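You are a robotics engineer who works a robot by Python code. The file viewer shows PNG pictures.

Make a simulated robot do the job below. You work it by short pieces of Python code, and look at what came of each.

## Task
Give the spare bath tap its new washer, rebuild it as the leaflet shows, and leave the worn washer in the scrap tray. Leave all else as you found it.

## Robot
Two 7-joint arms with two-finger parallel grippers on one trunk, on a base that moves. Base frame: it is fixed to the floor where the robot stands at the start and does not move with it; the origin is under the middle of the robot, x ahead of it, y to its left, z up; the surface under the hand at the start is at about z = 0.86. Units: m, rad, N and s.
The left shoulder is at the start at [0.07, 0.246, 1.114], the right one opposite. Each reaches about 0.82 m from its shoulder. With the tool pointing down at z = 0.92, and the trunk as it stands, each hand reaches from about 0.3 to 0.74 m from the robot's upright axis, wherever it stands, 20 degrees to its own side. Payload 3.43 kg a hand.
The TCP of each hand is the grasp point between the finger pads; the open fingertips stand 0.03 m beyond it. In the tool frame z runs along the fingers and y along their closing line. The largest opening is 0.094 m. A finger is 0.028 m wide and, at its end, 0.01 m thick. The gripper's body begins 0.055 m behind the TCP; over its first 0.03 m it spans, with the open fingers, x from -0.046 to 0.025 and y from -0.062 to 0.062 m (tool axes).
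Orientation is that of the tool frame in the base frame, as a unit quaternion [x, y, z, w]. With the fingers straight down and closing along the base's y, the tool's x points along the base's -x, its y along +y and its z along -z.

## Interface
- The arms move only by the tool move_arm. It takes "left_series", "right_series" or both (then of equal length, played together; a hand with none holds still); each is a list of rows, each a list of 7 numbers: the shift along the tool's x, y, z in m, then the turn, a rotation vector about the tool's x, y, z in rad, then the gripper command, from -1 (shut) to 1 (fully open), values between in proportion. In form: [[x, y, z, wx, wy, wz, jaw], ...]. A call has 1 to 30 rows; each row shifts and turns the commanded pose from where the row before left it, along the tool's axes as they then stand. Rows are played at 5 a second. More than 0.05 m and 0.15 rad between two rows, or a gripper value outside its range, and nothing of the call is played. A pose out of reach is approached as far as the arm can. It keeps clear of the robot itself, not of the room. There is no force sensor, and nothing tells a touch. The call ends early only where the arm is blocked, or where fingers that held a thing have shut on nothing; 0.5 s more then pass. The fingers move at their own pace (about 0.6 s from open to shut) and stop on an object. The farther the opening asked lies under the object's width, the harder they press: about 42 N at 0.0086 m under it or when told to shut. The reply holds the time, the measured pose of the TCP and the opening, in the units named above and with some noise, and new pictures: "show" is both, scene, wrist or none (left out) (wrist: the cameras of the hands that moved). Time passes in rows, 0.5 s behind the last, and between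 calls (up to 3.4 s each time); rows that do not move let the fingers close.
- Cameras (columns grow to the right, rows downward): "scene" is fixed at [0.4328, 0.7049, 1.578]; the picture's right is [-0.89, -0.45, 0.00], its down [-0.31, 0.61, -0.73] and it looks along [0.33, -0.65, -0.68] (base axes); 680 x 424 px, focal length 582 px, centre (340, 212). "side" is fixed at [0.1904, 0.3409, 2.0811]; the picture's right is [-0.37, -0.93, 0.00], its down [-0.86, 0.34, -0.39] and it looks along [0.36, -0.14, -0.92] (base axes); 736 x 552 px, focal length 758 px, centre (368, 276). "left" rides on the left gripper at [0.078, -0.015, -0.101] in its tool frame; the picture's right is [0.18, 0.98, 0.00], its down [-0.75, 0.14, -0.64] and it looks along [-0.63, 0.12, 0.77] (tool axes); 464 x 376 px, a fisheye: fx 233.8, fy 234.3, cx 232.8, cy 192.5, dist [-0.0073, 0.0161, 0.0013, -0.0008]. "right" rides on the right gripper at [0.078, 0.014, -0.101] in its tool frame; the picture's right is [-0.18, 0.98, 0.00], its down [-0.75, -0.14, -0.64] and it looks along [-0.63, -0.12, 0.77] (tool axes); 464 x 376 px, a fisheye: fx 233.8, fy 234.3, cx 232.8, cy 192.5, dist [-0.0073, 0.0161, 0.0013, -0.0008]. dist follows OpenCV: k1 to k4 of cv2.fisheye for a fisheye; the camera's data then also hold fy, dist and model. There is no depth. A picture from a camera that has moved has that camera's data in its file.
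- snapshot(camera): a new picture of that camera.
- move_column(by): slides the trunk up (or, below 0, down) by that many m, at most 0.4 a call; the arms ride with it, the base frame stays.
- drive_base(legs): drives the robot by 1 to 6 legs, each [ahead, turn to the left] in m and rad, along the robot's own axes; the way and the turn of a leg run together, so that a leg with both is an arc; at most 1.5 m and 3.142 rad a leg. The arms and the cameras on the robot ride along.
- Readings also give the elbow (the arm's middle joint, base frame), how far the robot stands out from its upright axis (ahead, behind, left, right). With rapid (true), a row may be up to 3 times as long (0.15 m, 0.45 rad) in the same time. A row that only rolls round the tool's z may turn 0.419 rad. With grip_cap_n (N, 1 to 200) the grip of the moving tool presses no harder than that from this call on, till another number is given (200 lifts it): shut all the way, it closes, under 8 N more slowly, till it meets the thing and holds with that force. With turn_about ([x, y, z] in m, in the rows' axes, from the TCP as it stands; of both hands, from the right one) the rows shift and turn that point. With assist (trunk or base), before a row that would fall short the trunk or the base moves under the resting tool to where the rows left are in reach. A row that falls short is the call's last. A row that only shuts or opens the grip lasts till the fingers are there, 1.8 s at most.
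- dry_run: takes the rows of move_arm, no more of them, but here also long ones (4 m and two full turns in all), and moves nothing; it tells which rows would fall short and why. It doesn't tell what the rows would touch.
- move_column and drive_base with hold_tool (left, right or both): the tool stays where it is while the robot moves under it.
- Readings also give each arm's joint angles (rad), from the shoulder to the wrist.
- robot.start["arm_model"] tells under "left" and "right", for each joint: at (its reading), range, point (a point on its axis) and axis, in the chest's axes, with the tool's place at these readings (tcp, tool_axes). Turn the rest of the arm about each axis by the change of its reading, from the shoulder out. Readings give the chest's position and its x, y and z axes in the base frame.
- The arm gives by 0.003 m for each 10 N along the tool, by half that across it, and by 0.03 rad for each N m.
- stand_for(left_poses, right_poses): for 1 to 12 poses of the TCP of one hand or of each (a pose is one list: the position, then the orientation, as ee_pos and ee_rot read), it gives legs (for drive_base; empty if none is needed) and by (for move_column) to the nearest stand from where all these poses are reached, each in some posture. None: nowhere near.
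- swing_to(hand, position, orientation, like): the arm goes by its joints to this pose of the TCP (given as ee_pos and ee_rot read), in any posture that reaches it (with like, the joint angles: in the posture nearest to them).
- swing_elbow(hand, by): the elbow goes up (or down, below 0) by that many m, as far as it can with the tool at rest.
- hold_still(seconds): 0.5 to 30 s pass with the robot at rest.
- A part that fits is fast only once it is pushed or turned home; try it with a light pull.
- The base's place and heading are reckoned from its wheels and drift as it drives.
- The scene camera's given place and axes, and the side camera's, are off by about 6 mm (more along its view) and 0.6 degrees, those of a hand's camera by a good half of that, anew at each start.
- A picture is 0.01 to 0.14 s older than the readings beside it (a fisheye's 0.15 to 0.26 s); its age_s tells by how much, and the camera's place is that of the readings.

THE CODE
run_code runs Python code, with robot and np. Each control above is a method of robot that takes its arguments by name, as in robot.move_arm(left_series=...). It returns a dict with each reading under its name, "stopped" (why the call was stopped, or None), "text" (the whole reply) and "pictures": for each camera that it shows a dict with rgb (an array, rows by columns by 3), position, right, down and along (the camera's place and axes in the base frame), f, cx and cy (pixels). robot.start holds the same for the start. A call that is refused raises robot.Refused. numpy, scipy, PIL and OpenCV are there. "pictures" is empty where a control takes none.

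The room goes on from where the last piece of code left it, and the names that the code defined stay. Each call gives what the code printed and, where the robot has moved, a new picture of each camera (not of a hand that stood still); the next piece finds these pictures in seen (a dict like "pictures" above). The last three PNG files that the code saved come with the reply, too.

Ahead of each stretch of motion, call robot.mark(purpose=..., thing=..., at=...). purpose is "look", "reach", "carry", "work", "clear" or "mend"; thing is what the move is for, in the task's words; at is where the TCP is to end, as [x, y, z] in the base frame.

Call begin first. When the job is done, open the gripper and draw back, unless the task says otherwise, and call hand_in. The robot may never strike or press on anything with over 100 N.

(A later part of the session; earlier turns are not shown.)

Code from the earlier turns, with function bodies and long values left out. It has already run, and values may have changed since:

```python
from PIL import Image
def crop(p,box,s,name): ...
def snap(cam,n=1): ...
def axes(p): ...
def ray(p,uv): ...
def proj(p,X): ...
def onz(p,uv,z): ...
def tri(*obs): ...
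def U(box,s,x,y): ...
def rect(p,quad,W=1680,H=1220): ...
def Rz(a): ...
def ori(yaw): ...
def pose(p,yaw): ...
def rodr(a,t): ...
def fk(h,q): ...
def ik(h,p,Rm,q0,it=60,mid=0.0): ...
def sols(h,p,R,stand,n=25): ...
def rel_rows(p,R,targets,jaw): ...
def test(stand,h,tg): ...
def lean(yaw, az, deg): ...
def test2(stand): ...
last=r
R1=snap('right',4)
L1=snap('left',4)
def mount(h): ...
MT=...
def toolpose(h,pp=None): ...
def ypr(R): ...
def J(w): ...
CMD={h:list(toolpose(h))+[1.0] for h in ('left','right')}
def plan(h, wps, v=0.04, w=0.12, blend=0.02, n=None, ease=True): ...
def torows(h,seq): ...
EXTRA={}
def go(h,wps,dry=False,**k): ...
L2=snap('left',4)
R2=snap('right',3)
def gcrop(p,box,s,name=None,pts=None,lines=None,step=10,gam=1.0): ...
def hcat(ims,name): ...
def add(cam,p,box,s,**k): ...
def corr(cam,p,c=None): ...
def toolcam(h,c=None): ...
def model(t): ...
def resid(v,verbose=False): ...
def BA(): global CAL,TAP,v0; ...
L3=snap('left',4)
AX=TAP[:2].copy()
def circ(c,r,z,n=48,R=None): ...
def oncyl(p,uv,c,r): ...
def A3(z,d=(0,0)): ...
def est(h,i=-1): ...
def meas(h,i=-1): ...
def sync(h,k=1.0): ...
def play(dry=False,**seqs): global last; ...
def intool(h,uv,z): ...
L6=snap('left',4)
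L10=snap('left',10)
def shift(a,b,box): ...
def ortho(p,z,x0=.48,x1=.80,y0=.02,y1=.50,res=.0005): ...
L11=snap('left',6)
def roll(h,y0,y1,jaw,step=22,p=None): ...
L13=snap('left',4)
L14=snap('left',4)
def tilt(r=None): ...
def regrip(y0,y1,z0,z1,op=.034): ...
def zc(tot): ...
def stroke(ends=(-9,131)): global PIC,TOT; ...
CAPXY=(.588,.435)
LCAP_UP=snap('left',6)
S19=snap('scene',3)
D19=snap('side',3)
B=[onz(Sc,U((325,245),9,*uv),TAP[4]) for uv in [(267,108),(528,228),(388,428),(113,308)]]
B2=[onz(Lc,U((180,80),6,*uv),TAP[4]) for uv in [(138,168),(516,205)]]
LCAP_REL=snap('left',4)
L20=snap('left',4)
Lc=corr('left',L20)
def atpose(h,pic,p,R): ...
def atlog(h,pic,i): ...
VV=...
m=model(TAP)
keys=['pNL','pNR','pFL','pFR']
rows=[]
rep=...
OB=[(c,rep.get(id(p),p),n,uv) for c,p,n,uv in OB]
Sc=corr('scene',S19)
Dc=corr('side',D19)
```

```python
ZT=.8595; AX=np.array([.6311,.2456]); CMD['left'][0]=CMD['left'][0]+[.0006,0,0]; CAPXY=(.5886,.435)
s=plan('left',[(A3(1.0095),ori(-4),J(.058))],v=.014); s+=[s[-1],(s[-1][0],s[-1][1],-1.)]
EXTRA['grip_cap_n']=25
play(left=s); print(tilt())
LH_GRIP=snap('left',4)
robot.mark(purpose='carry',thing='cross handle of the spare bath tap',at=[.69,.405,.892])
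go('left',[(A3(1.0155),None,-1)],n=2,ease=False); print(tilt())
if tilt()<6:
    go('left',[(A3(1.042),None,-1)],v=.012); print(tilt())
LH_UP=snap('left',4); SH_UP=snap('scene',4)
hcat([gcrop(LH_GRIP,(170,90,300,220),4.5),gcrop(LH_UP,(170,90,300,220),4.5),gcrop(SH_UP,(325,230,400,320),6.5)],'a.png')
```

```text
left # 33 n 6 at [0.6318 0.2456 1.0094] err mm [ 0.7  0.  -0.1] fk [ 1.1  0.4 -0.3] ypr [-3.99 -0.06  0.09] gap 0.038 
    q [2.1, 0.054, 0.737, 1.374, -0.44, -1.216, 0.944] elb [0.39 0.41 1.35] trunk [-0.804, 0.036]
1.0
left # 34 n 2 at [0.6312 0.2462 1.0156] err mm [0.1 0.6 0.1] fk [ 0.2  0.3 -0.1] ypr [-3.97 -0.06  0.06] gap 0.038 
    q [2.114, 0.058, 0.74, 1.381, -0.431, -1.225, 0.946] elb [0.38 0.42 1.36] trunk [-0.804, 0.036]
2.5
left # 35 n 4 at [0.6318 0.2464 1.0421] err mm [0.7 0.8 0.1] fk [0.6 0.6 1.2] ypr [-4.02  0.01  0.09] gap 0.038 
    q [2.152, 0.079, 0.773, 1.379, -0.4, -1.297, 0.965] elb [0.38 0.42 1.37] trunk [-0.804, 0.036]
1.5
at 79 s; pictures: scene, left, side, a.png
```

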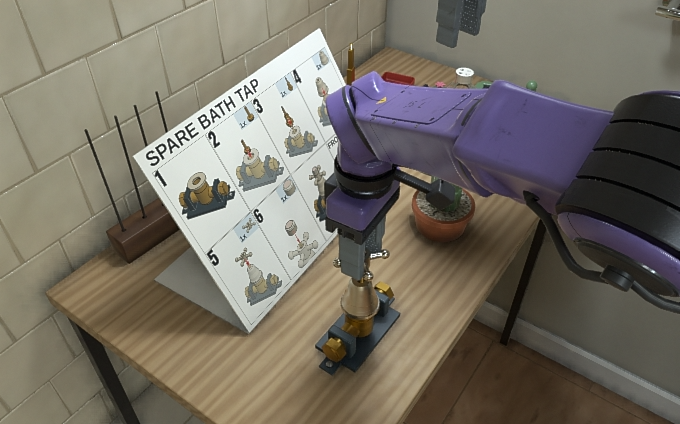

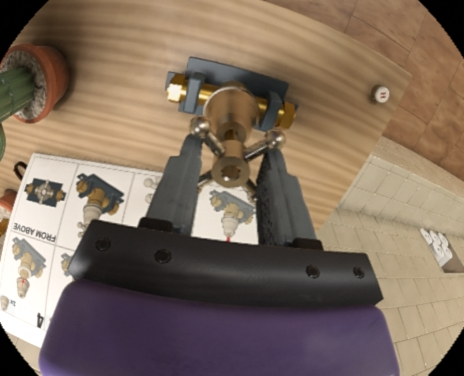

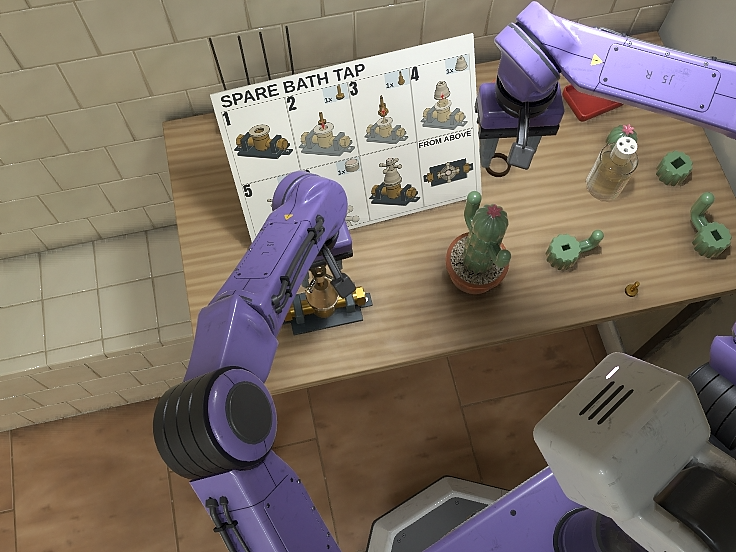

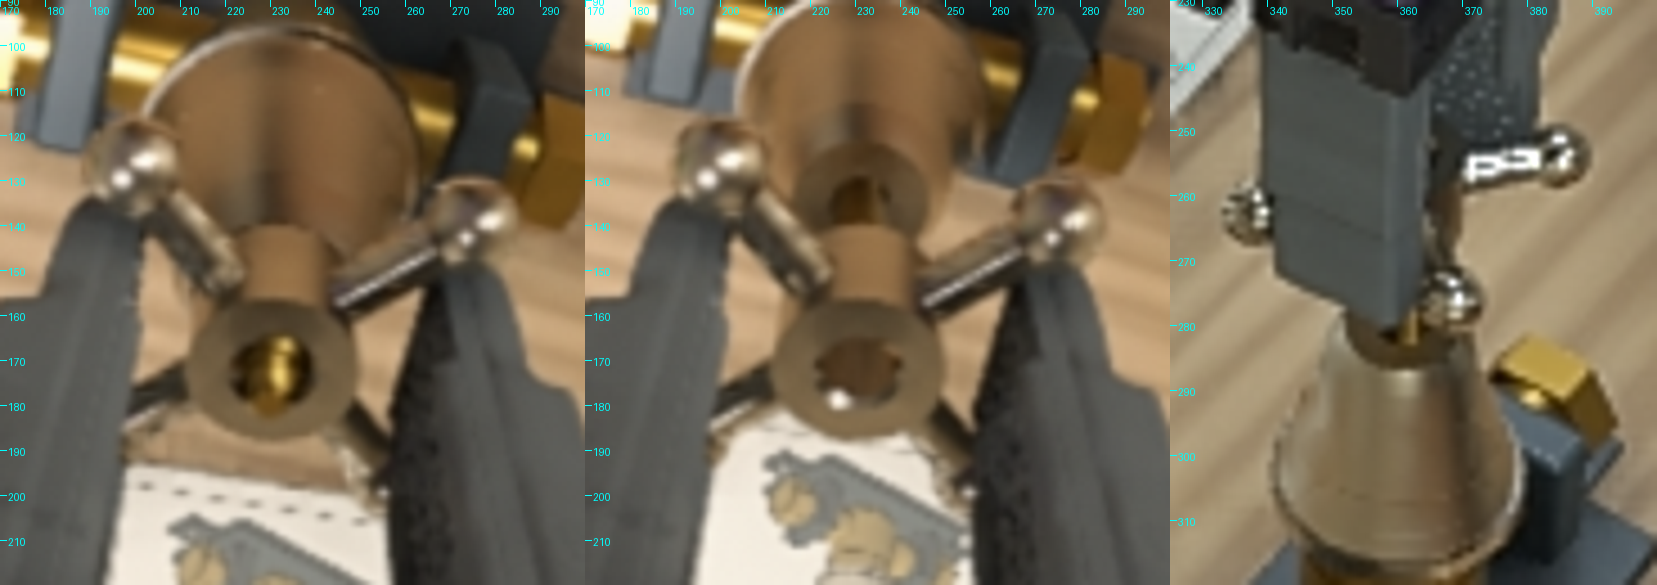

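```python
HXY=(.685,.408)
wp=[(A3(1.055,(.002,.012)),None,-1),((.675,.375,1.035),None,-1),((*HXY,.955),None,-1),((*HXY,.899),None,-1)]
s=plan('left',wp,v=.04,blend=.02)+[(np.array([*HXY,z]),ori(-4),-1.) for z in (.8945,.8915)]
play(dry=True,left=s); play(left=s); print(tilt())
S21=snap('scene',6); R21=snap('right',4); D21=snap('side',3)
Sc=corr('scene',S21); Rc=corr('right',rep[id(R2)])
cs=[(.011,.977),(.0145,.969),(.027,.926)]
hcat([gcrop(S21,(330,255,395,330),10),gcrop(S21,(330,255,395,330),10,lines=[proj(Sc,circ(AX,*c)) for c in cs])],'a.png')
gcrop(R21,(345,0,420,55),12,'b.png')
```

```text
11 rows: every row is in reach
left # 36 n 11 at [0.6856 0.4087 0.8936] err mm [0.6 0.7 2.1] fk [1.2 0.8 1.7] ypr [-4.05 -0.2   0.11] gap 0.0376 
    q [1.74, 0.232, 0.668, 1.004, -0.557, -1.164, 0.552] elb [0.4  0.47 1.25] trunk [-0.804, 0.036]
-3.5
at 82 s; pictures: scene, left, side, a.png, b.png
```

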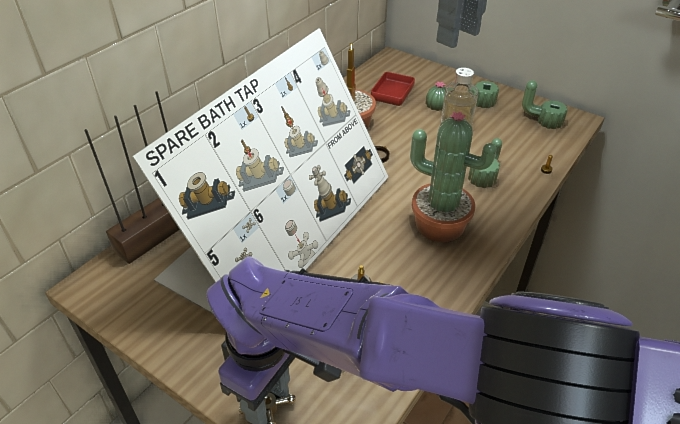

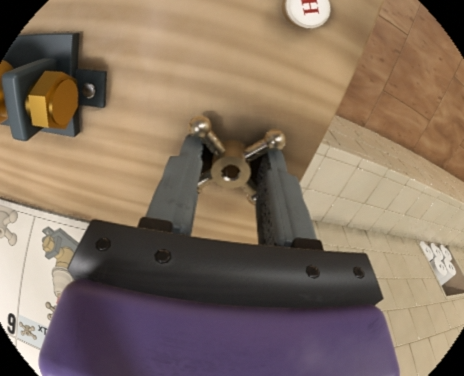

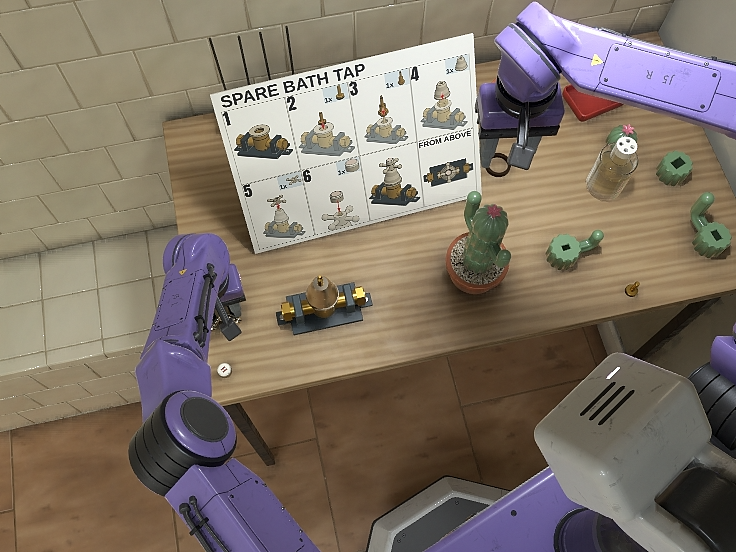

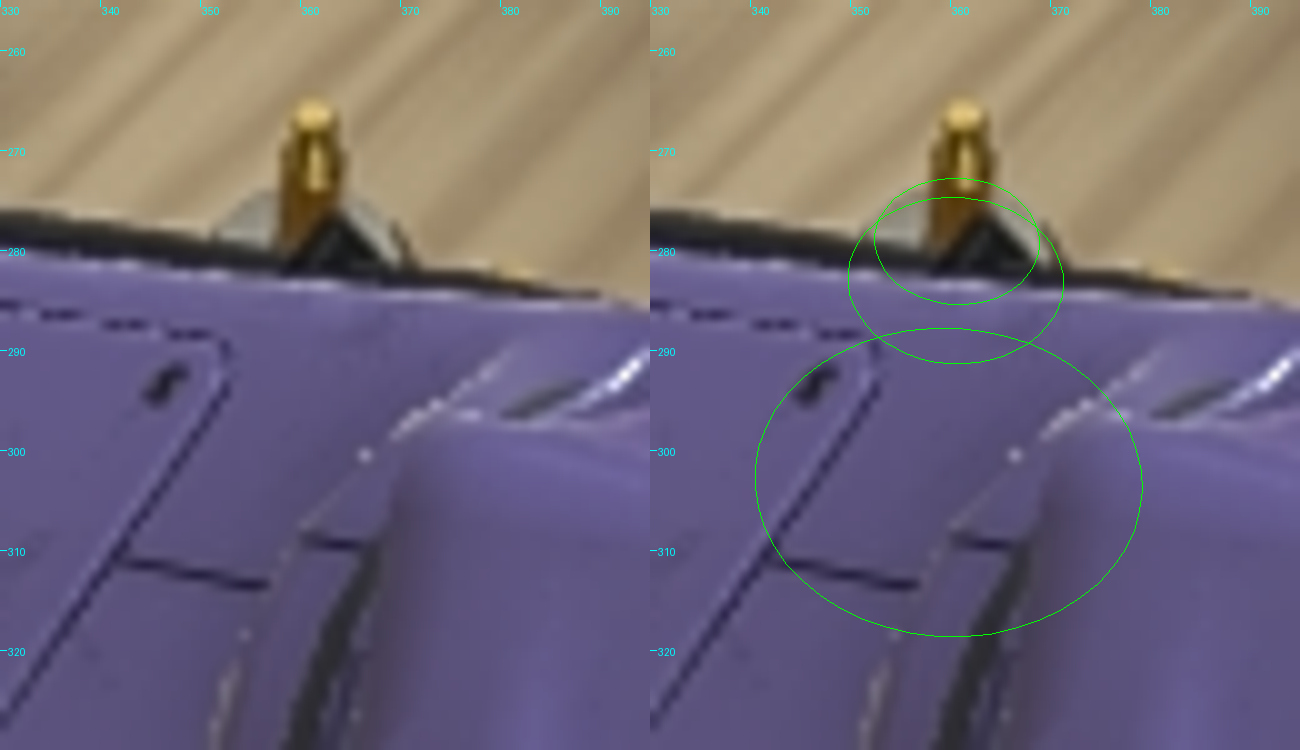

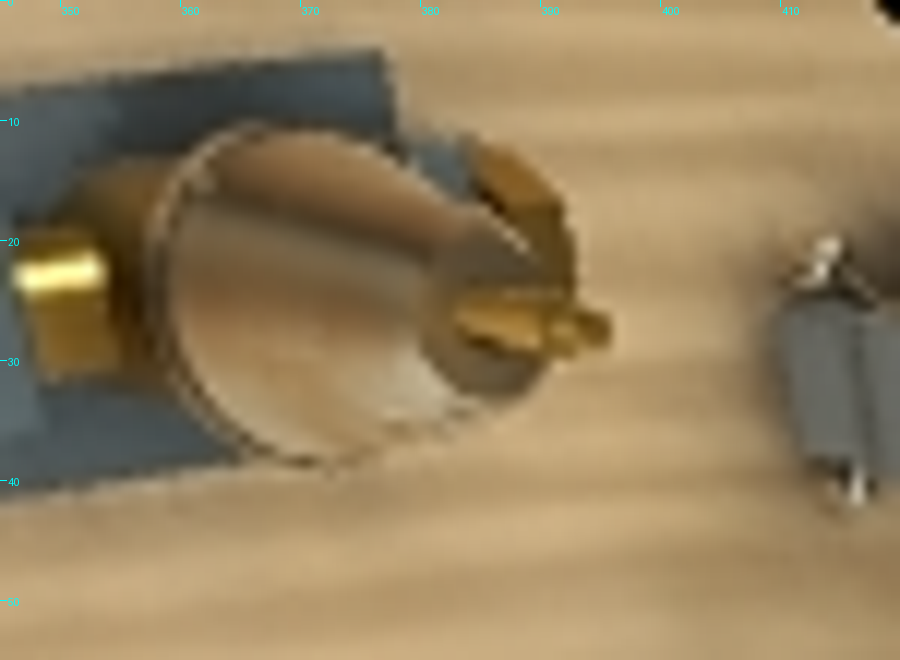

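```python
robot.mark(purpose='clear',thing='cross handle of the spare bath tap',at=[*HXY,.893])
play(left=[(np.array([*HXY,.893]),ori(-4),-1.),(np.array([*HXY,.893]),ori(-4),J(.062))])
LH_REL=snap('left',4)
robot.mark(purpose='reach',thing='shroud of the spare bath tap',at=list(A3(.981)))
s=plan('left',[((*HXY,.95),None,J(.062)),((.672,.37,1.055),None,None),(A3(1.062,(.003,.01)),None,None),(A3(1.02),None,None)],v=.04,blend=.016)
s+=[(A3(z),ori(-4),J(.058)) for z in (1.003,.989,.981,.981)]
play(left=s); LS_PRE=snap('left',4)
EXTRA['grip_cap_n']=16
play(left=[(A3(.981),ori(-4),-1.)]); print(tilt()); LS_GRIP=snap('left',4)
robot.mark(purpose='work',thing='shroud of the spare bath tap',at=list(A3(.984)))
go('left',[(A3(.984),None,-1)],n=2,ease=False); print(tilt())
L22=snap('left',4); S22=snap('scene',4)
hcat([gcrop(LS_PRE,(170,90,300,220),4.5),gcrop(L22,(170,90,300,220),4.5),gcrop(S22,(325,250,400,340),6.5)],'a.png')
```

```text
left # 37 n 2 at [0.6852 0.4086 0.8923] err mm [ 0.2  0.6 -0.7] fk [ 0.5  0.7 -0.9] ypr [-4.02 -0.1   0.11] gap 0.0617 
    q [1.738, 0.232, 0.668, 1.004, -0.557, -1.164, 0.552] elb [0.4  0.47 1.25] trunk [-0.804, 0.036]
left # 38 n 14 at [0.6321 0.2464 0.9813] err mm [1.  0.8 0.3] fk [1.6 1.  0.2] ypr [-3.92  0.25  0.09] gap 0.0578 
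    q [2.046, 0.035, 0.714, 1.354, -0.471, -1.168, 0.932] elb [0.39 0.41 1.34] trunk [-0.804, 0.036]
left # 39 n 1 at [0.6314 0.246  0.9811] err mm [0.3 0.4 0.1] fk [ 0.5  0.2 -0.4] ypr [-3.98  0.13 -0.14] gap 0.0367 
    q [2.047, 0.037, 0.714, 1.36, -0.471, -1.161, 0.929] elb [0.4  0.41 1.34] trunk [-0.804, 0.036]
0.0
left # 40 n 2 at [0.6314 0.246  0.9826] err mm [ 0.3  0.4 -1.4] fk [ 0.4 -0.4 -1.6] ypr [-4.02  0.13 -0.25] gap 0.0363 
    q [2.042, 0.047, 0.73, 1.361, -0.485, -1.173, 0.941] elb [0.39 0.42 1.33] trunk [-0.804, 0.036]
2.0
at 88 s; pictures: scene, left, side, a.png
```

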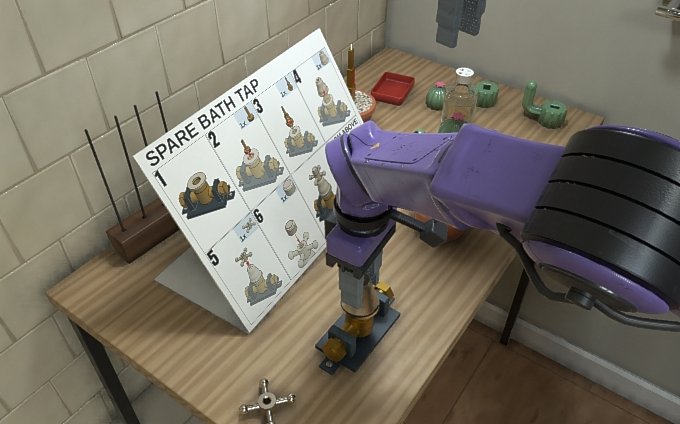

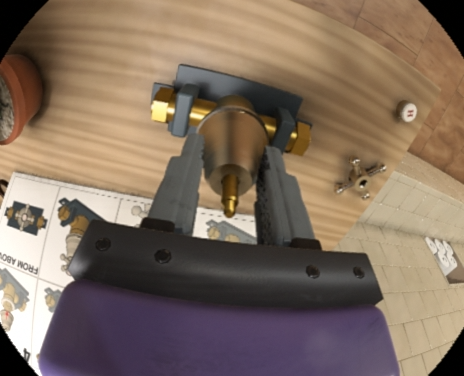

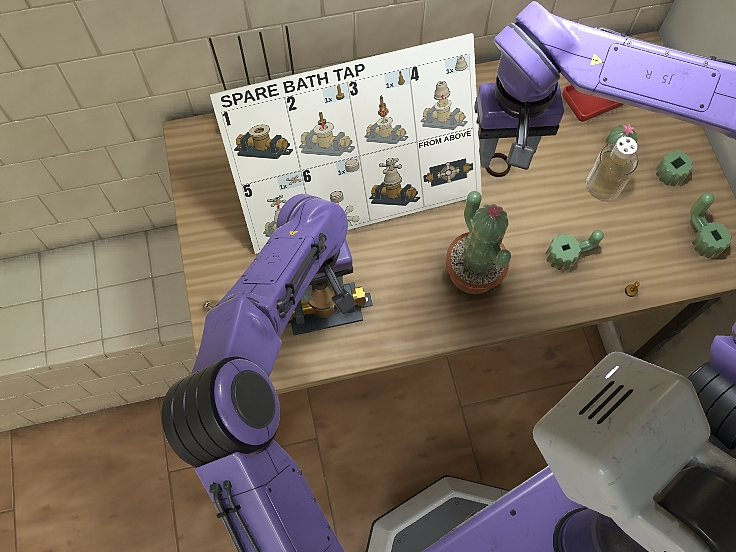

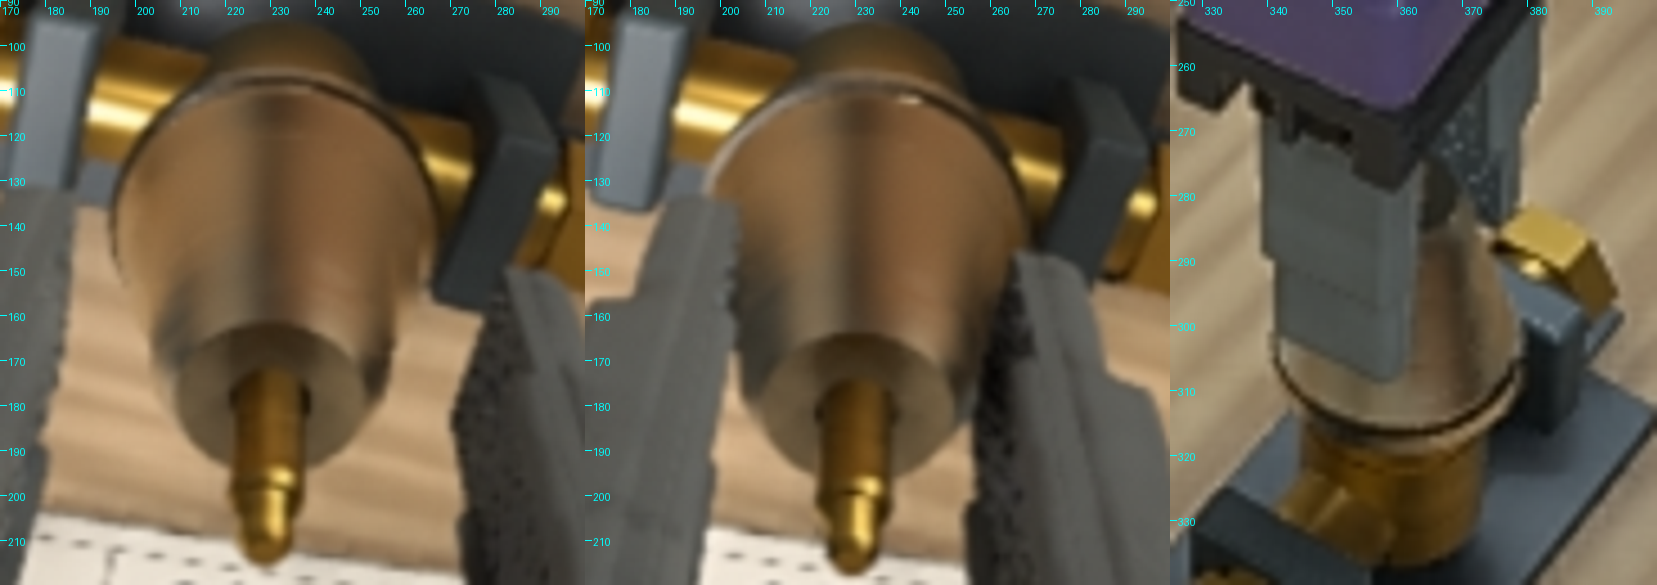

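```python
robot.mark(purpose='carry',thing='shroud of the spare bath tap',at=[.578,.362,.914])
go('left',[(A3(.988),None,-1)],n=2,ease=False); print(tilt())
L23=snap('left',4); S23=snap('scene',4)
if tilt()<4 and last['left_finger_gap']>.0357:
    go('left',[(A3(1.066),None,-1)],v=.018); print(tilt())
LS_UP=snap('left',4); SS_UP=snap('scene',6)
hcat([gcrop(p,(170,90,300,220),4) for p in (LS_GRIP,L23,LS_UP)],'a.png')
gcrop(SS_UP,(320,230,400,340),10,'b.png')
```

```text
left # 41 n 2 at [0.6306 0.2466 0.9871] err mm [-0.5  1.  -0.9] fk [ 0.2  0.5 -0.7] ypr [-4.02  0.1  -0.19] gap 0.0363 
    q [2.054, 0.051, 0.731, 1.368, -0.48, -1.178, 0.942] elb [0.39 0.42 1.34] trunk [-0.804, 0.036]
2.0
left # 42 n 6 at [0.6315 0.246  1.0657] err mm [ 0.4  0.4 -0.3] fk [ 0.8 -0.2  0. ] ypr [-4.01  0.03 -0.18] gap 0.0363 
    q [2.185, 0.087, 0.791, 1.37, -0.36, -1.351, 0.972] elb [0.37 0.43 1.37] trunk [-0.804, 0.036]
2.0
at 90 s; pictures: scene, left, side, a.png, b.png
```

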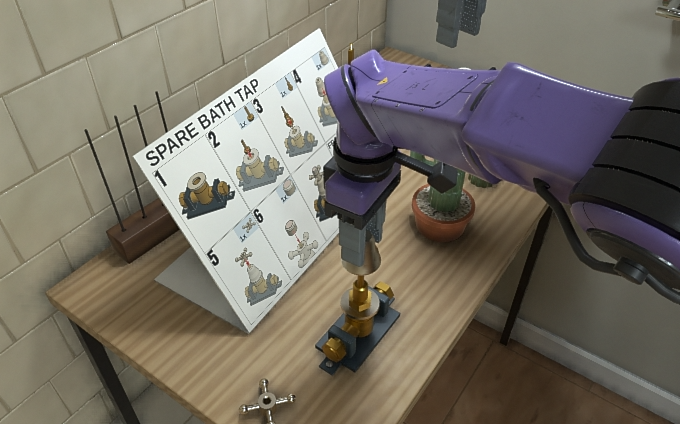

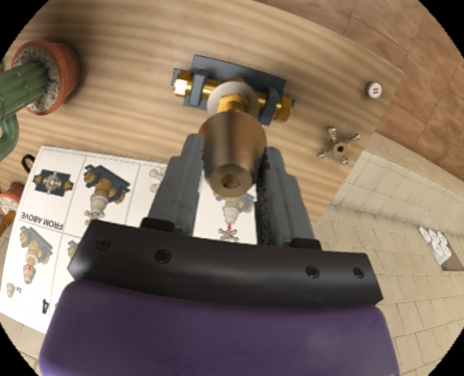

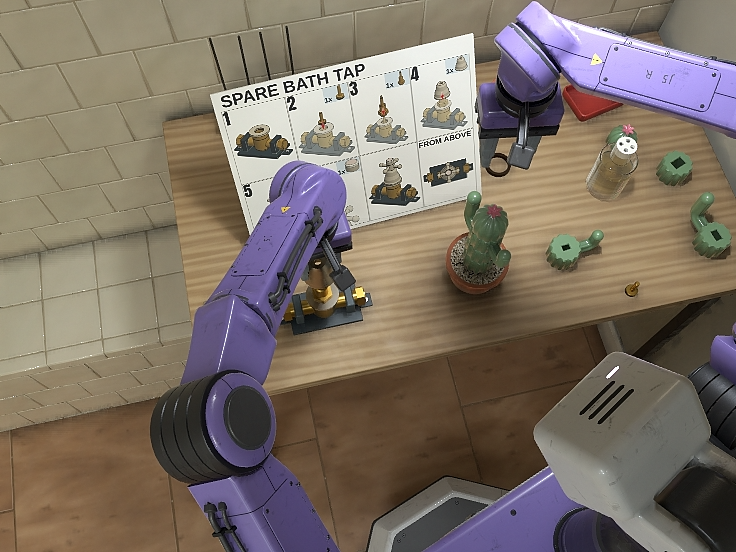

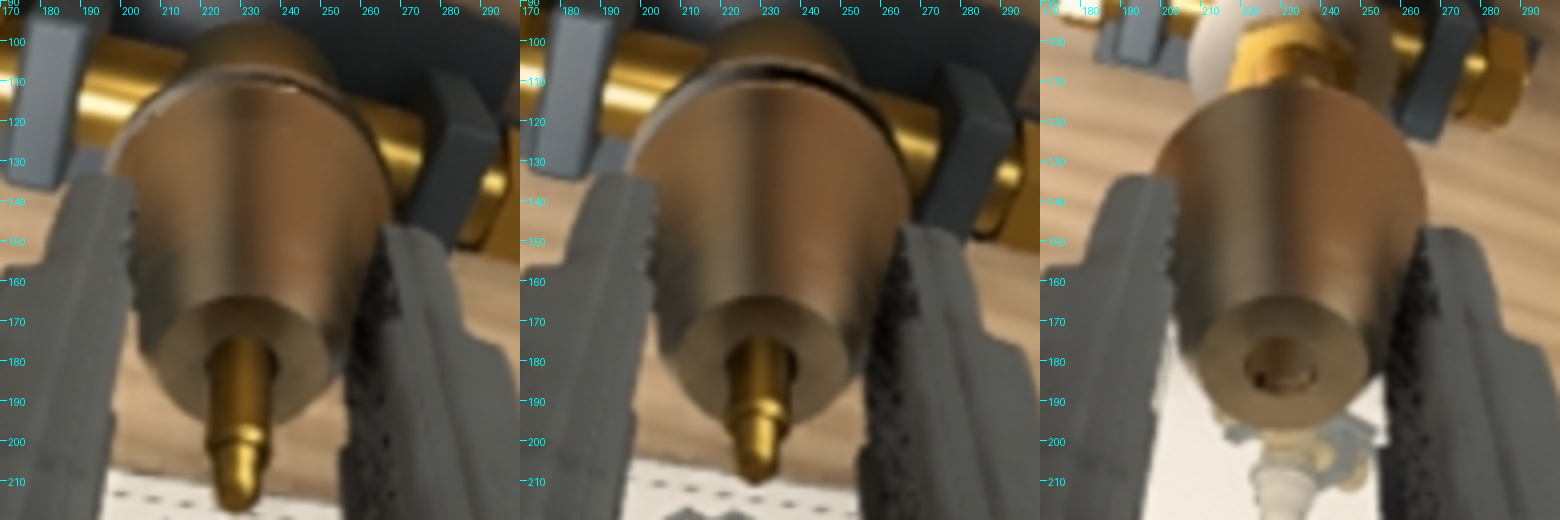

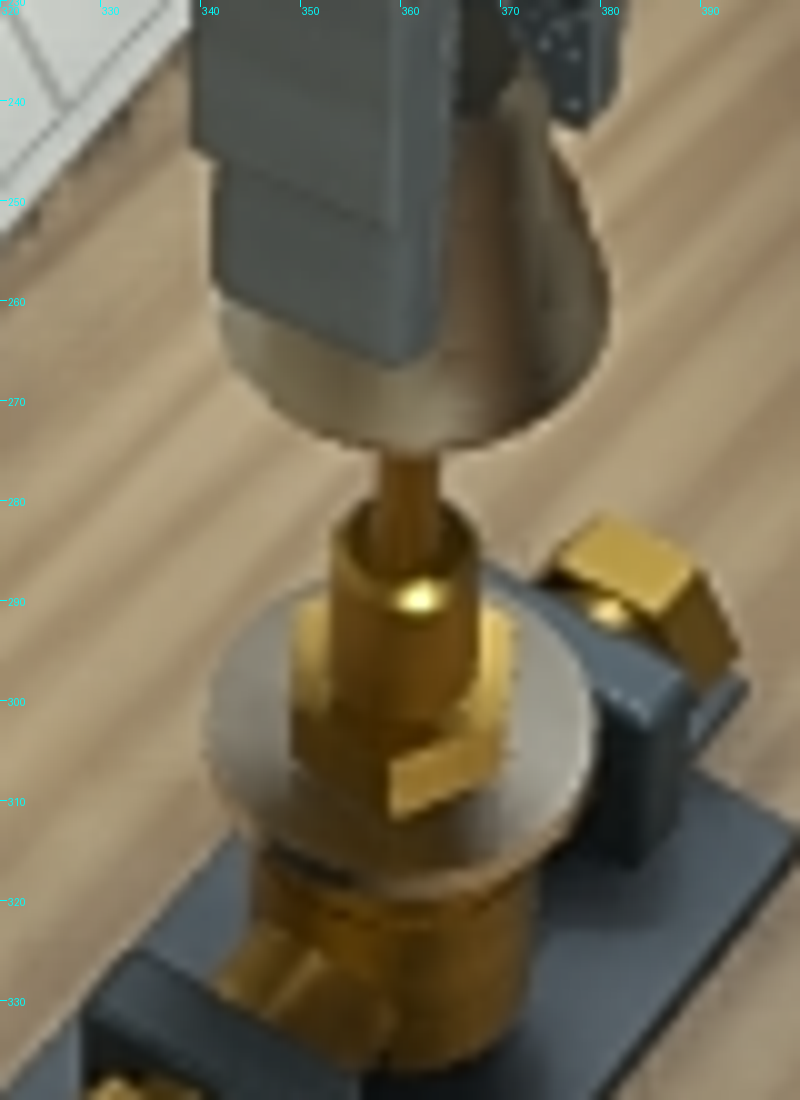

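```python
SXY=(.58,.366)
wp=[(A3(1.076,(-.003,.012)),None,-1),((.586,.35,1.06),None,-1),((*SXY,.98),None,-1),((*SXY,.922),None,-1)]
s=plan('left',wp,v=.034,blend=.016)+[(np.array([*SXY,z]),ori(-4),-1.) for z in (.917,.9135)]
play(left=s); print(tilt())
LS_DN=snap('left',4); S24=snap('scene',6); R24=snap('right',4); D24=snap('side',4)
hcat([gcrop(S24,(330,255,395,330),8),gcrop(D24,(298,268,348,322),11),gcrop(LS_DN,(170,90,300,220),4)],'a.png')
gcrop(R24,(345,0,410,50),12,'b.png')
```

```text
left # 43 n 12 at [0.5798 0.3664 0.9134] err mm [-0.2  0.4 -0.1] fk [-0.2  0.6 -0.4] ypr [-3.99  0.13 -0.1 ] gap 0.0363 
    q [2.035, 0.344, 0.572, 1.648, -0.778, -0.929, 0.845] elb [0.37 0.5  1.33] trunk [-0.804, 0.036]
3.0
at 93 s; pictures: scene, left, side, a.png, b.png
```

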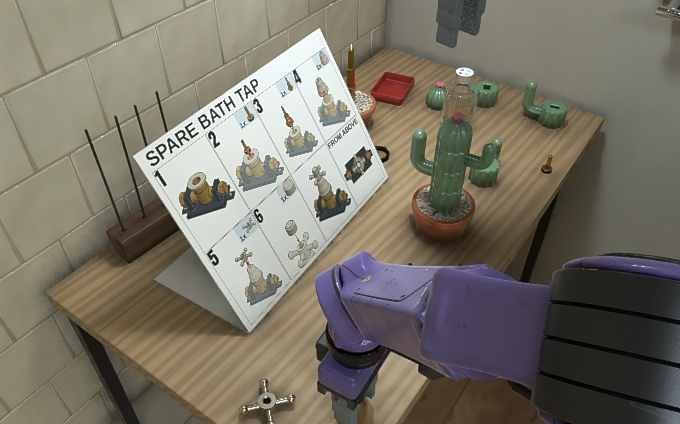

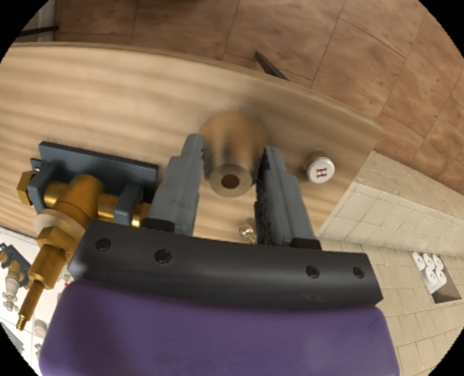

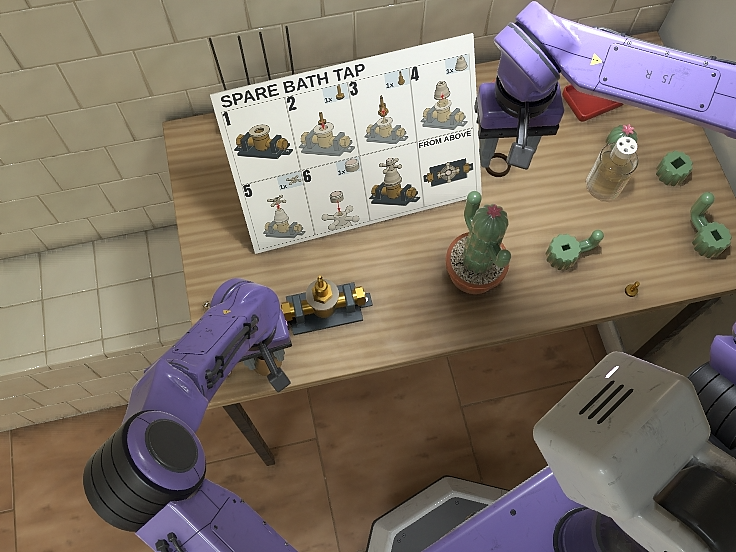

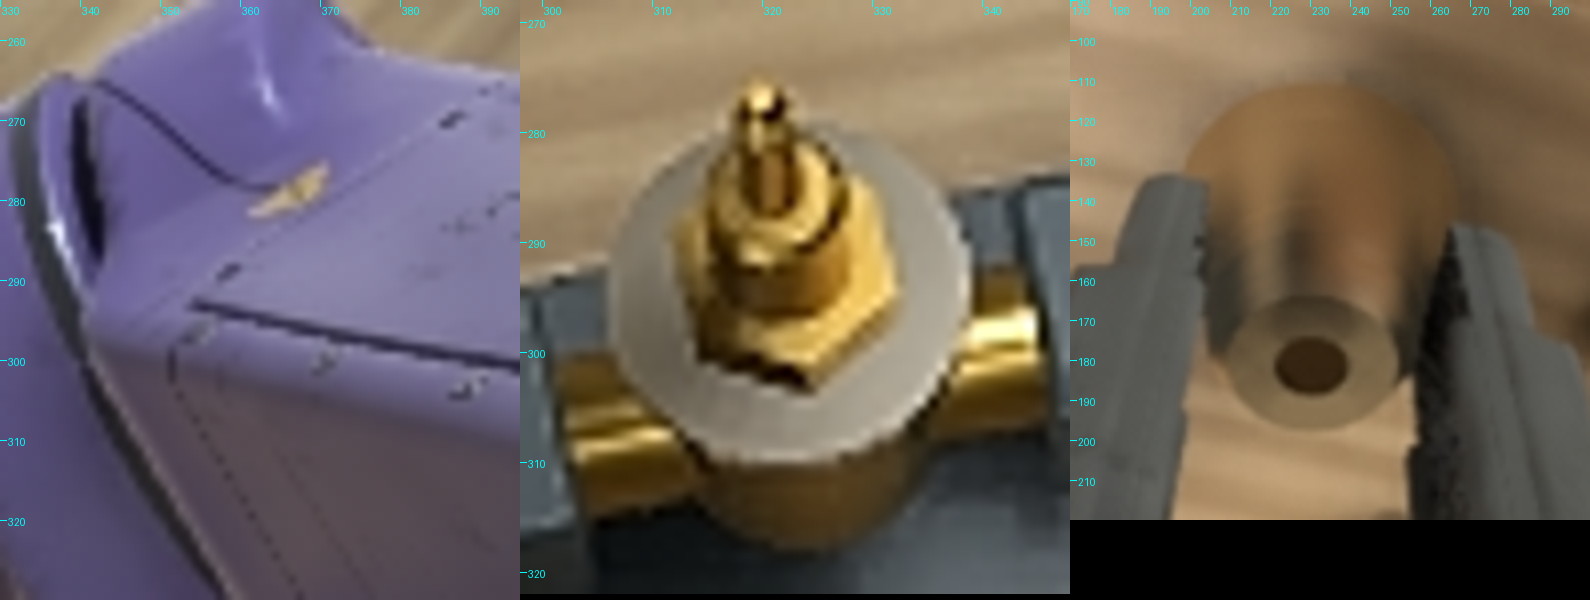

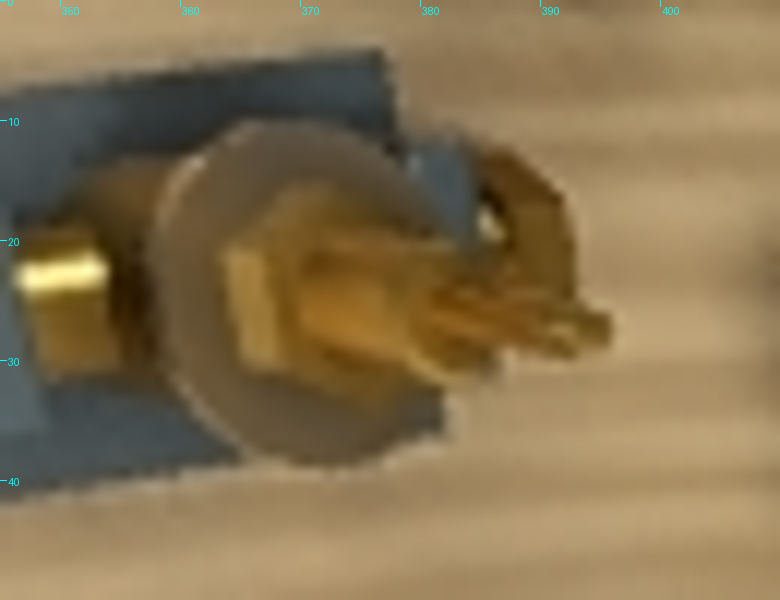

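```python
play(left=[(np.array([*SXY,.9118]),ori(-4),-1.)]); print(tilt())
Dc=corr('side',D24); Sc=corr('scene',SS_UP); Lc=corr('left',atlog('left',LS_DN,43))
for uv in [(332.2,294),(324.3,301.5),(314.3,298.5),(312,289.5),(330,284.7)]:
    d=onz(Dc,uv,.938)[:2]-AX; print(np.hypot(*d).round(4),np.degrees(np.arctan2(d[1],d[0])).round(1)%60)
for uv in [(359.0,306.2),(359,311.7),(370.8,300.8)]:
    X=oncyl(Sc,uv,AX,.016); d=X[:2]-AX; print(X,np.degrees(np.arctan2(d[1],d[0]))%60)
def hexa(a,r,z): 
    t=np.radians(a+60*np.arange(7)); return np.stack([AX[0]+r*np.cos(t),AX[1]+r*np.sin(t),z+0*t],1)
sh=[hexa(-8.8,.016,.927),hexa(-8.8,.016,.938),circ(AX,.01,.963),circ(AX,.027,.927)]
hcat([gcrop(SS_UP,(335,270,385,325),11,lines=[proj(Sc,x) for x in sh]),gcrop(LS_DN,(10,195,100,335),5,lines=[proj(Lc,x) for x in sh]),gcrop(D24,(298,268,348,322),11,lines=[proj(Dc,x) for x in sh])],'a.png')
```

```text
left # 44 n 1 at [0.5797 0.3657 0.9109] err mm [-0.3 -0.3 -0.9] fk [ 0.4  0.3 -0.4] ypr [-4.    0.11 -0.16] gap 0.0363 
    q [2.03, 0.342, 0.572, 1.644, -0.78, -0.925, 0.843] elb [0.37 0.5  1.33] trunk [-0.804, 0.036]
2.0
0.0165 57.900000000000006
0.0164 51.80000000000001
0.0165 49.5
0.0172 52.4
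0.0181 55.2
[0.6256 0.2606 0.9391] 50.28068363279829
[0.6253 0.2605 0.9269] 51.24016709710364
[0.6151 0.2449 0.939 ] 2.5339211202879994
at 94 s; pictures: scene, side, a.png
```

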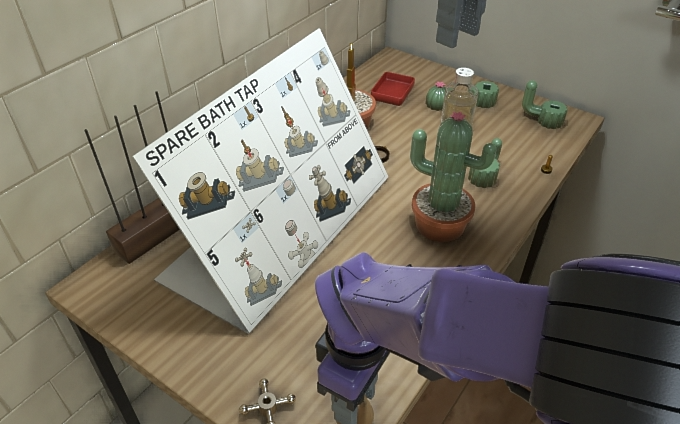

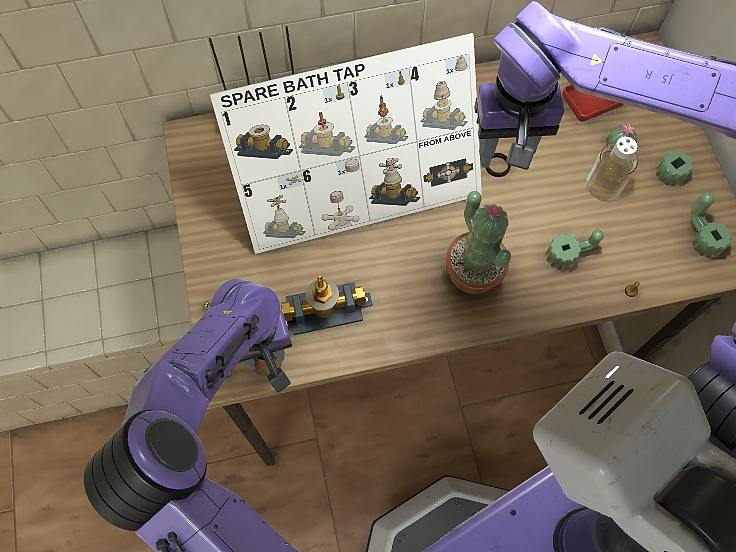

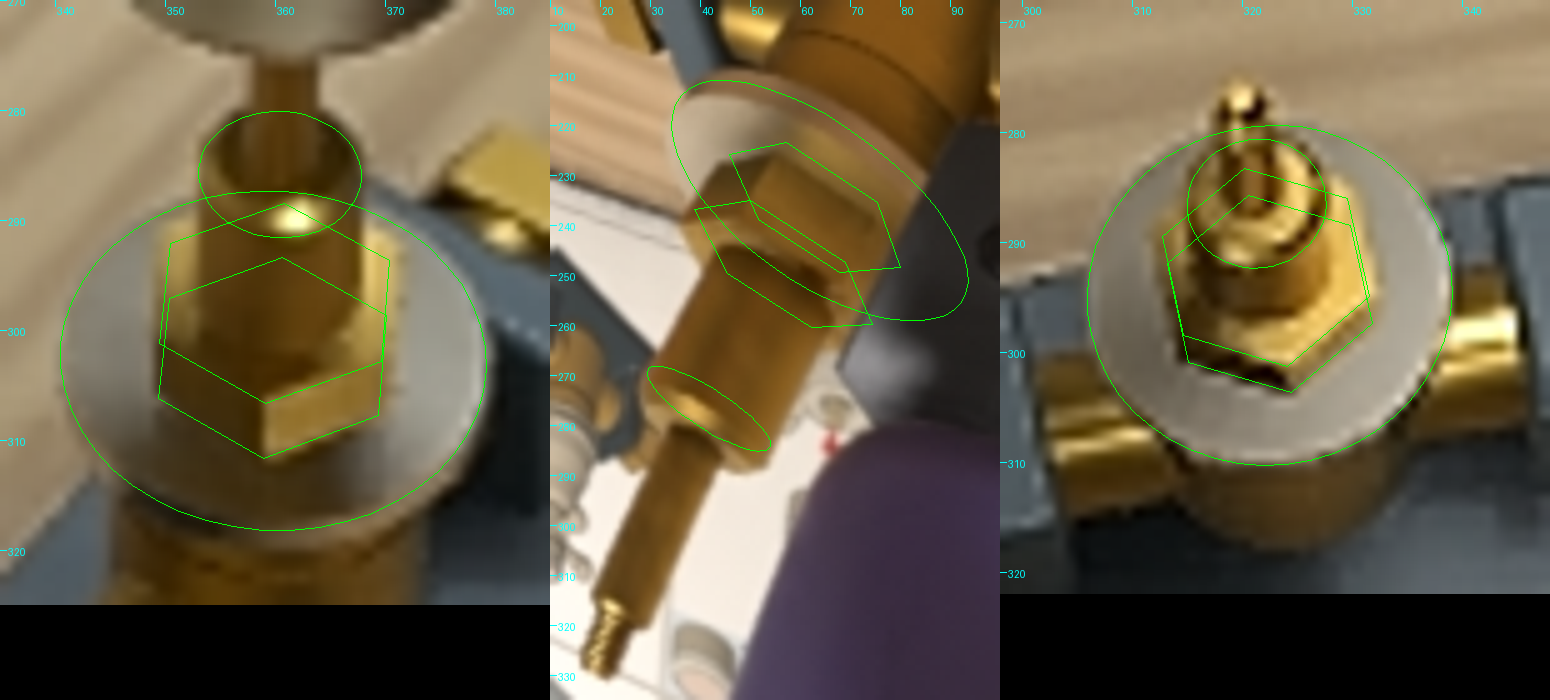

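```python
robot.mark(purpose='clear',thing='shroud of the spare bath tap',at=[*SXY,.9108])
play(left=[(np.array([*SXY,.9105]),ori(-4),-1.),(np.array([*SXY,.9105]),ori(-4),-1.),(np.array([*SXY,.9105]),ori(-4),J(.056))])
LS_REL=snap('left',4)
robot.mark(purpose='reach',thing='headgear of the spare bath tap',at=list(A3(.962)))
s=plan('left',[((*SXY,.96),ori(-4),J(.056)),((.585,.352,1.055),ori(-30),None),(A3(1.062,(-.003,.01)),ori(-72),None),(A3(1.03),ori(-92),None),(A3(.98),ori(-128.8),J(.052))],v=.04,w=.142,blend=.014)
play(dry=True,left=s); play(left=s)
L25=snap('left',4)
Lc=corr('left',atpose('left',L25,*CMD['left'][:2]))
sh=[hexa(-8.8,.017,.929),hexa(-8.8,.017,.94),circ(AX,.027,.929)]
hcat([gcrop(LS_REL,(170,90,300,220),5),gcrop(L25,(180,90,290,220),6,lines=[proj(Lc,x) for x in sh])],'a.png')
```

```text
left # 45 n 3 at [0.5808 0.3657 0.9102] err mm [ 0.8 -0.3 -0.3] fk [ 0.8 -0.  -0.1] ypr [-3.98  0.09 -0.12] gap 0.0563 
    q [2.028, 0.339, 0.571, 1.642, -0.782, -0.922, 0.843] elb [0.37 0.5  1.33] trunk [-0.804, 0.036]
19 rows: every row is in reach
left # 46 n 19 at [0.6316 0.2453 0.9796] err mm [ 0.5 -0.3 -0.4] fk [1.1 0.8 0.4] ypr [-128.73    0.02    0.18] gap 0.0535 
    q [1.766, 0.246, 1.145, 1.361, -0.866, -1.484, -0.96] elb [0.4  0.47 1.27] trunk [-0.804, 0.036]
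at 99 s; pictures: scene, left, side, a.png
```

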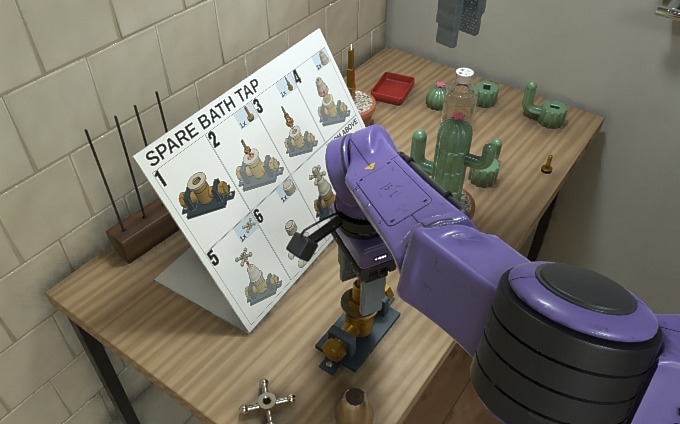

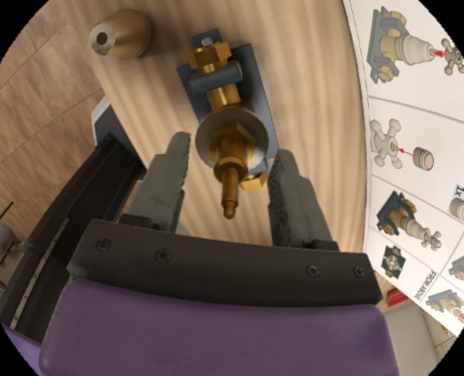

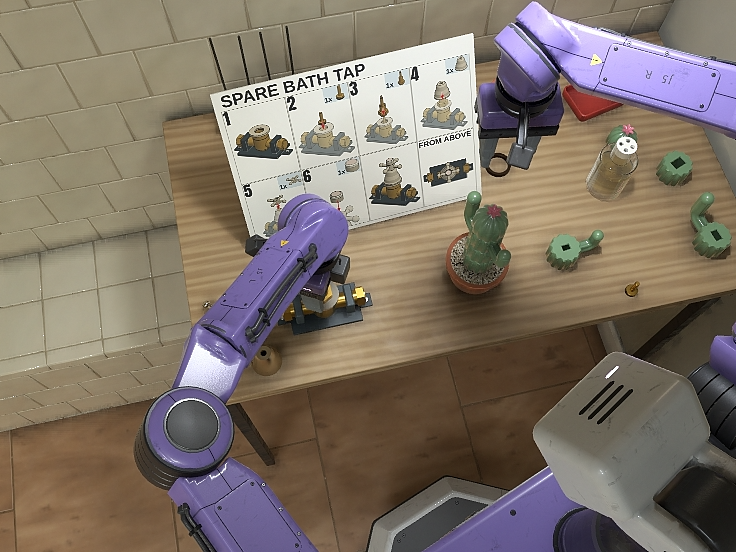

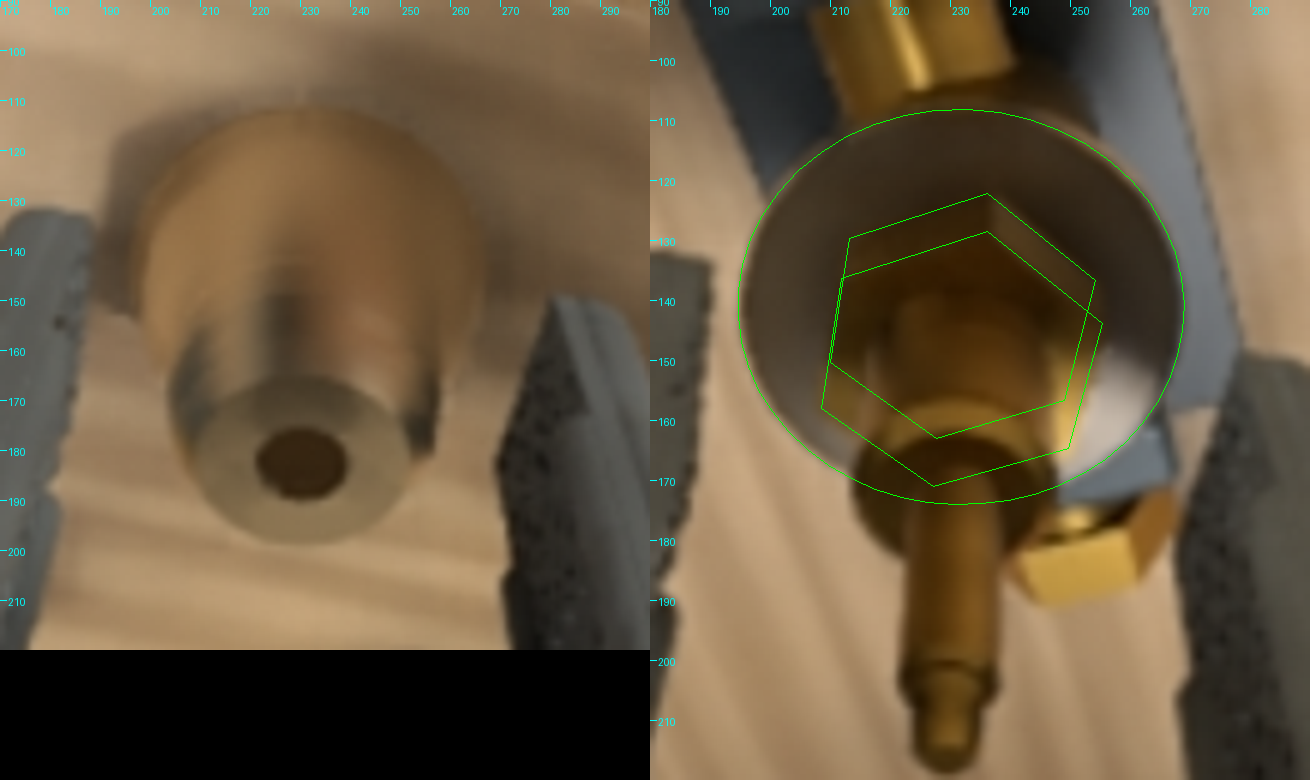

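```python
s=plan('left',[(A3(.962),ori(-128.8),J(.046))],v=.012); s+=[s[-1],(s[-1][0],s[-1][1],-1.)]
EXTRA['grip_cap_n']=200
play(left=s); print(tilt()); LG0=snap('left',4); SG0=snap('scene',4)
robot.mark(purpose='work',thing='headgear of the spare bath tap',at=list(A3(.965)))
go('left',[(A3(.9652),None,-1)],n=2,ease=False); print(tilt())
if tilt()>4:
    play(left=roll('left',-128.8,-98.8,-1.,step=7)); print(tilt())
LG1=snap('left',4); SG1=snap('scene',4)
hcat([gcrop(LG0,(180,100,290,250),5),gcrop(LG1,(180,100,290,250),5),gcrop(SG1,(330,270,395,340),8)],'a.png')
```

```text
left # 47 n 6 at [0.6314 0.2456 0.9612] err mm [ 0.3 -0.  -0.8] fk [ 0.8 -0.3  0.2] ypr [-128.86    0.      0.19] gap 0.0296 
    q [1.738, 0.232, 1.127, 1.347, -0.894, -1.449, -0.976] elb [0.4  0.47 1.26] trunk [-0.804, 0.036]
1.0
left # 48 n 2 at [0.6312 0.2456 0.9614] err mm [ 0.1 -0.  -3.8] fk [ 0.  -0.4 -2.7] ypr [-128.82    0.03    0.15] gap 0.0296 
    q [1.74, 0.234, 1.126, 1.351, -0.892, -1.447, -0.974] elb [0.4  0.46 1.26] trunk [-0.804, 0.036]
8.0
left # 49 n 6 at [0.6315 0.2456 0.962 ] err mm [ 0.4 -0.  -3.2] fk [ 0.1 -0.4 -2.6] ypr [-98.82   0.1    0.14] gap 0.0296 
    q [1.801, 0.201, 1.037, 1.349, -0.826, -1.379, -0.496] elb [0.4  0.46 1.28] trunk [-0.804, 0.036]
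7.0
at 103 s; pictures: scene, left, side, a.png
```

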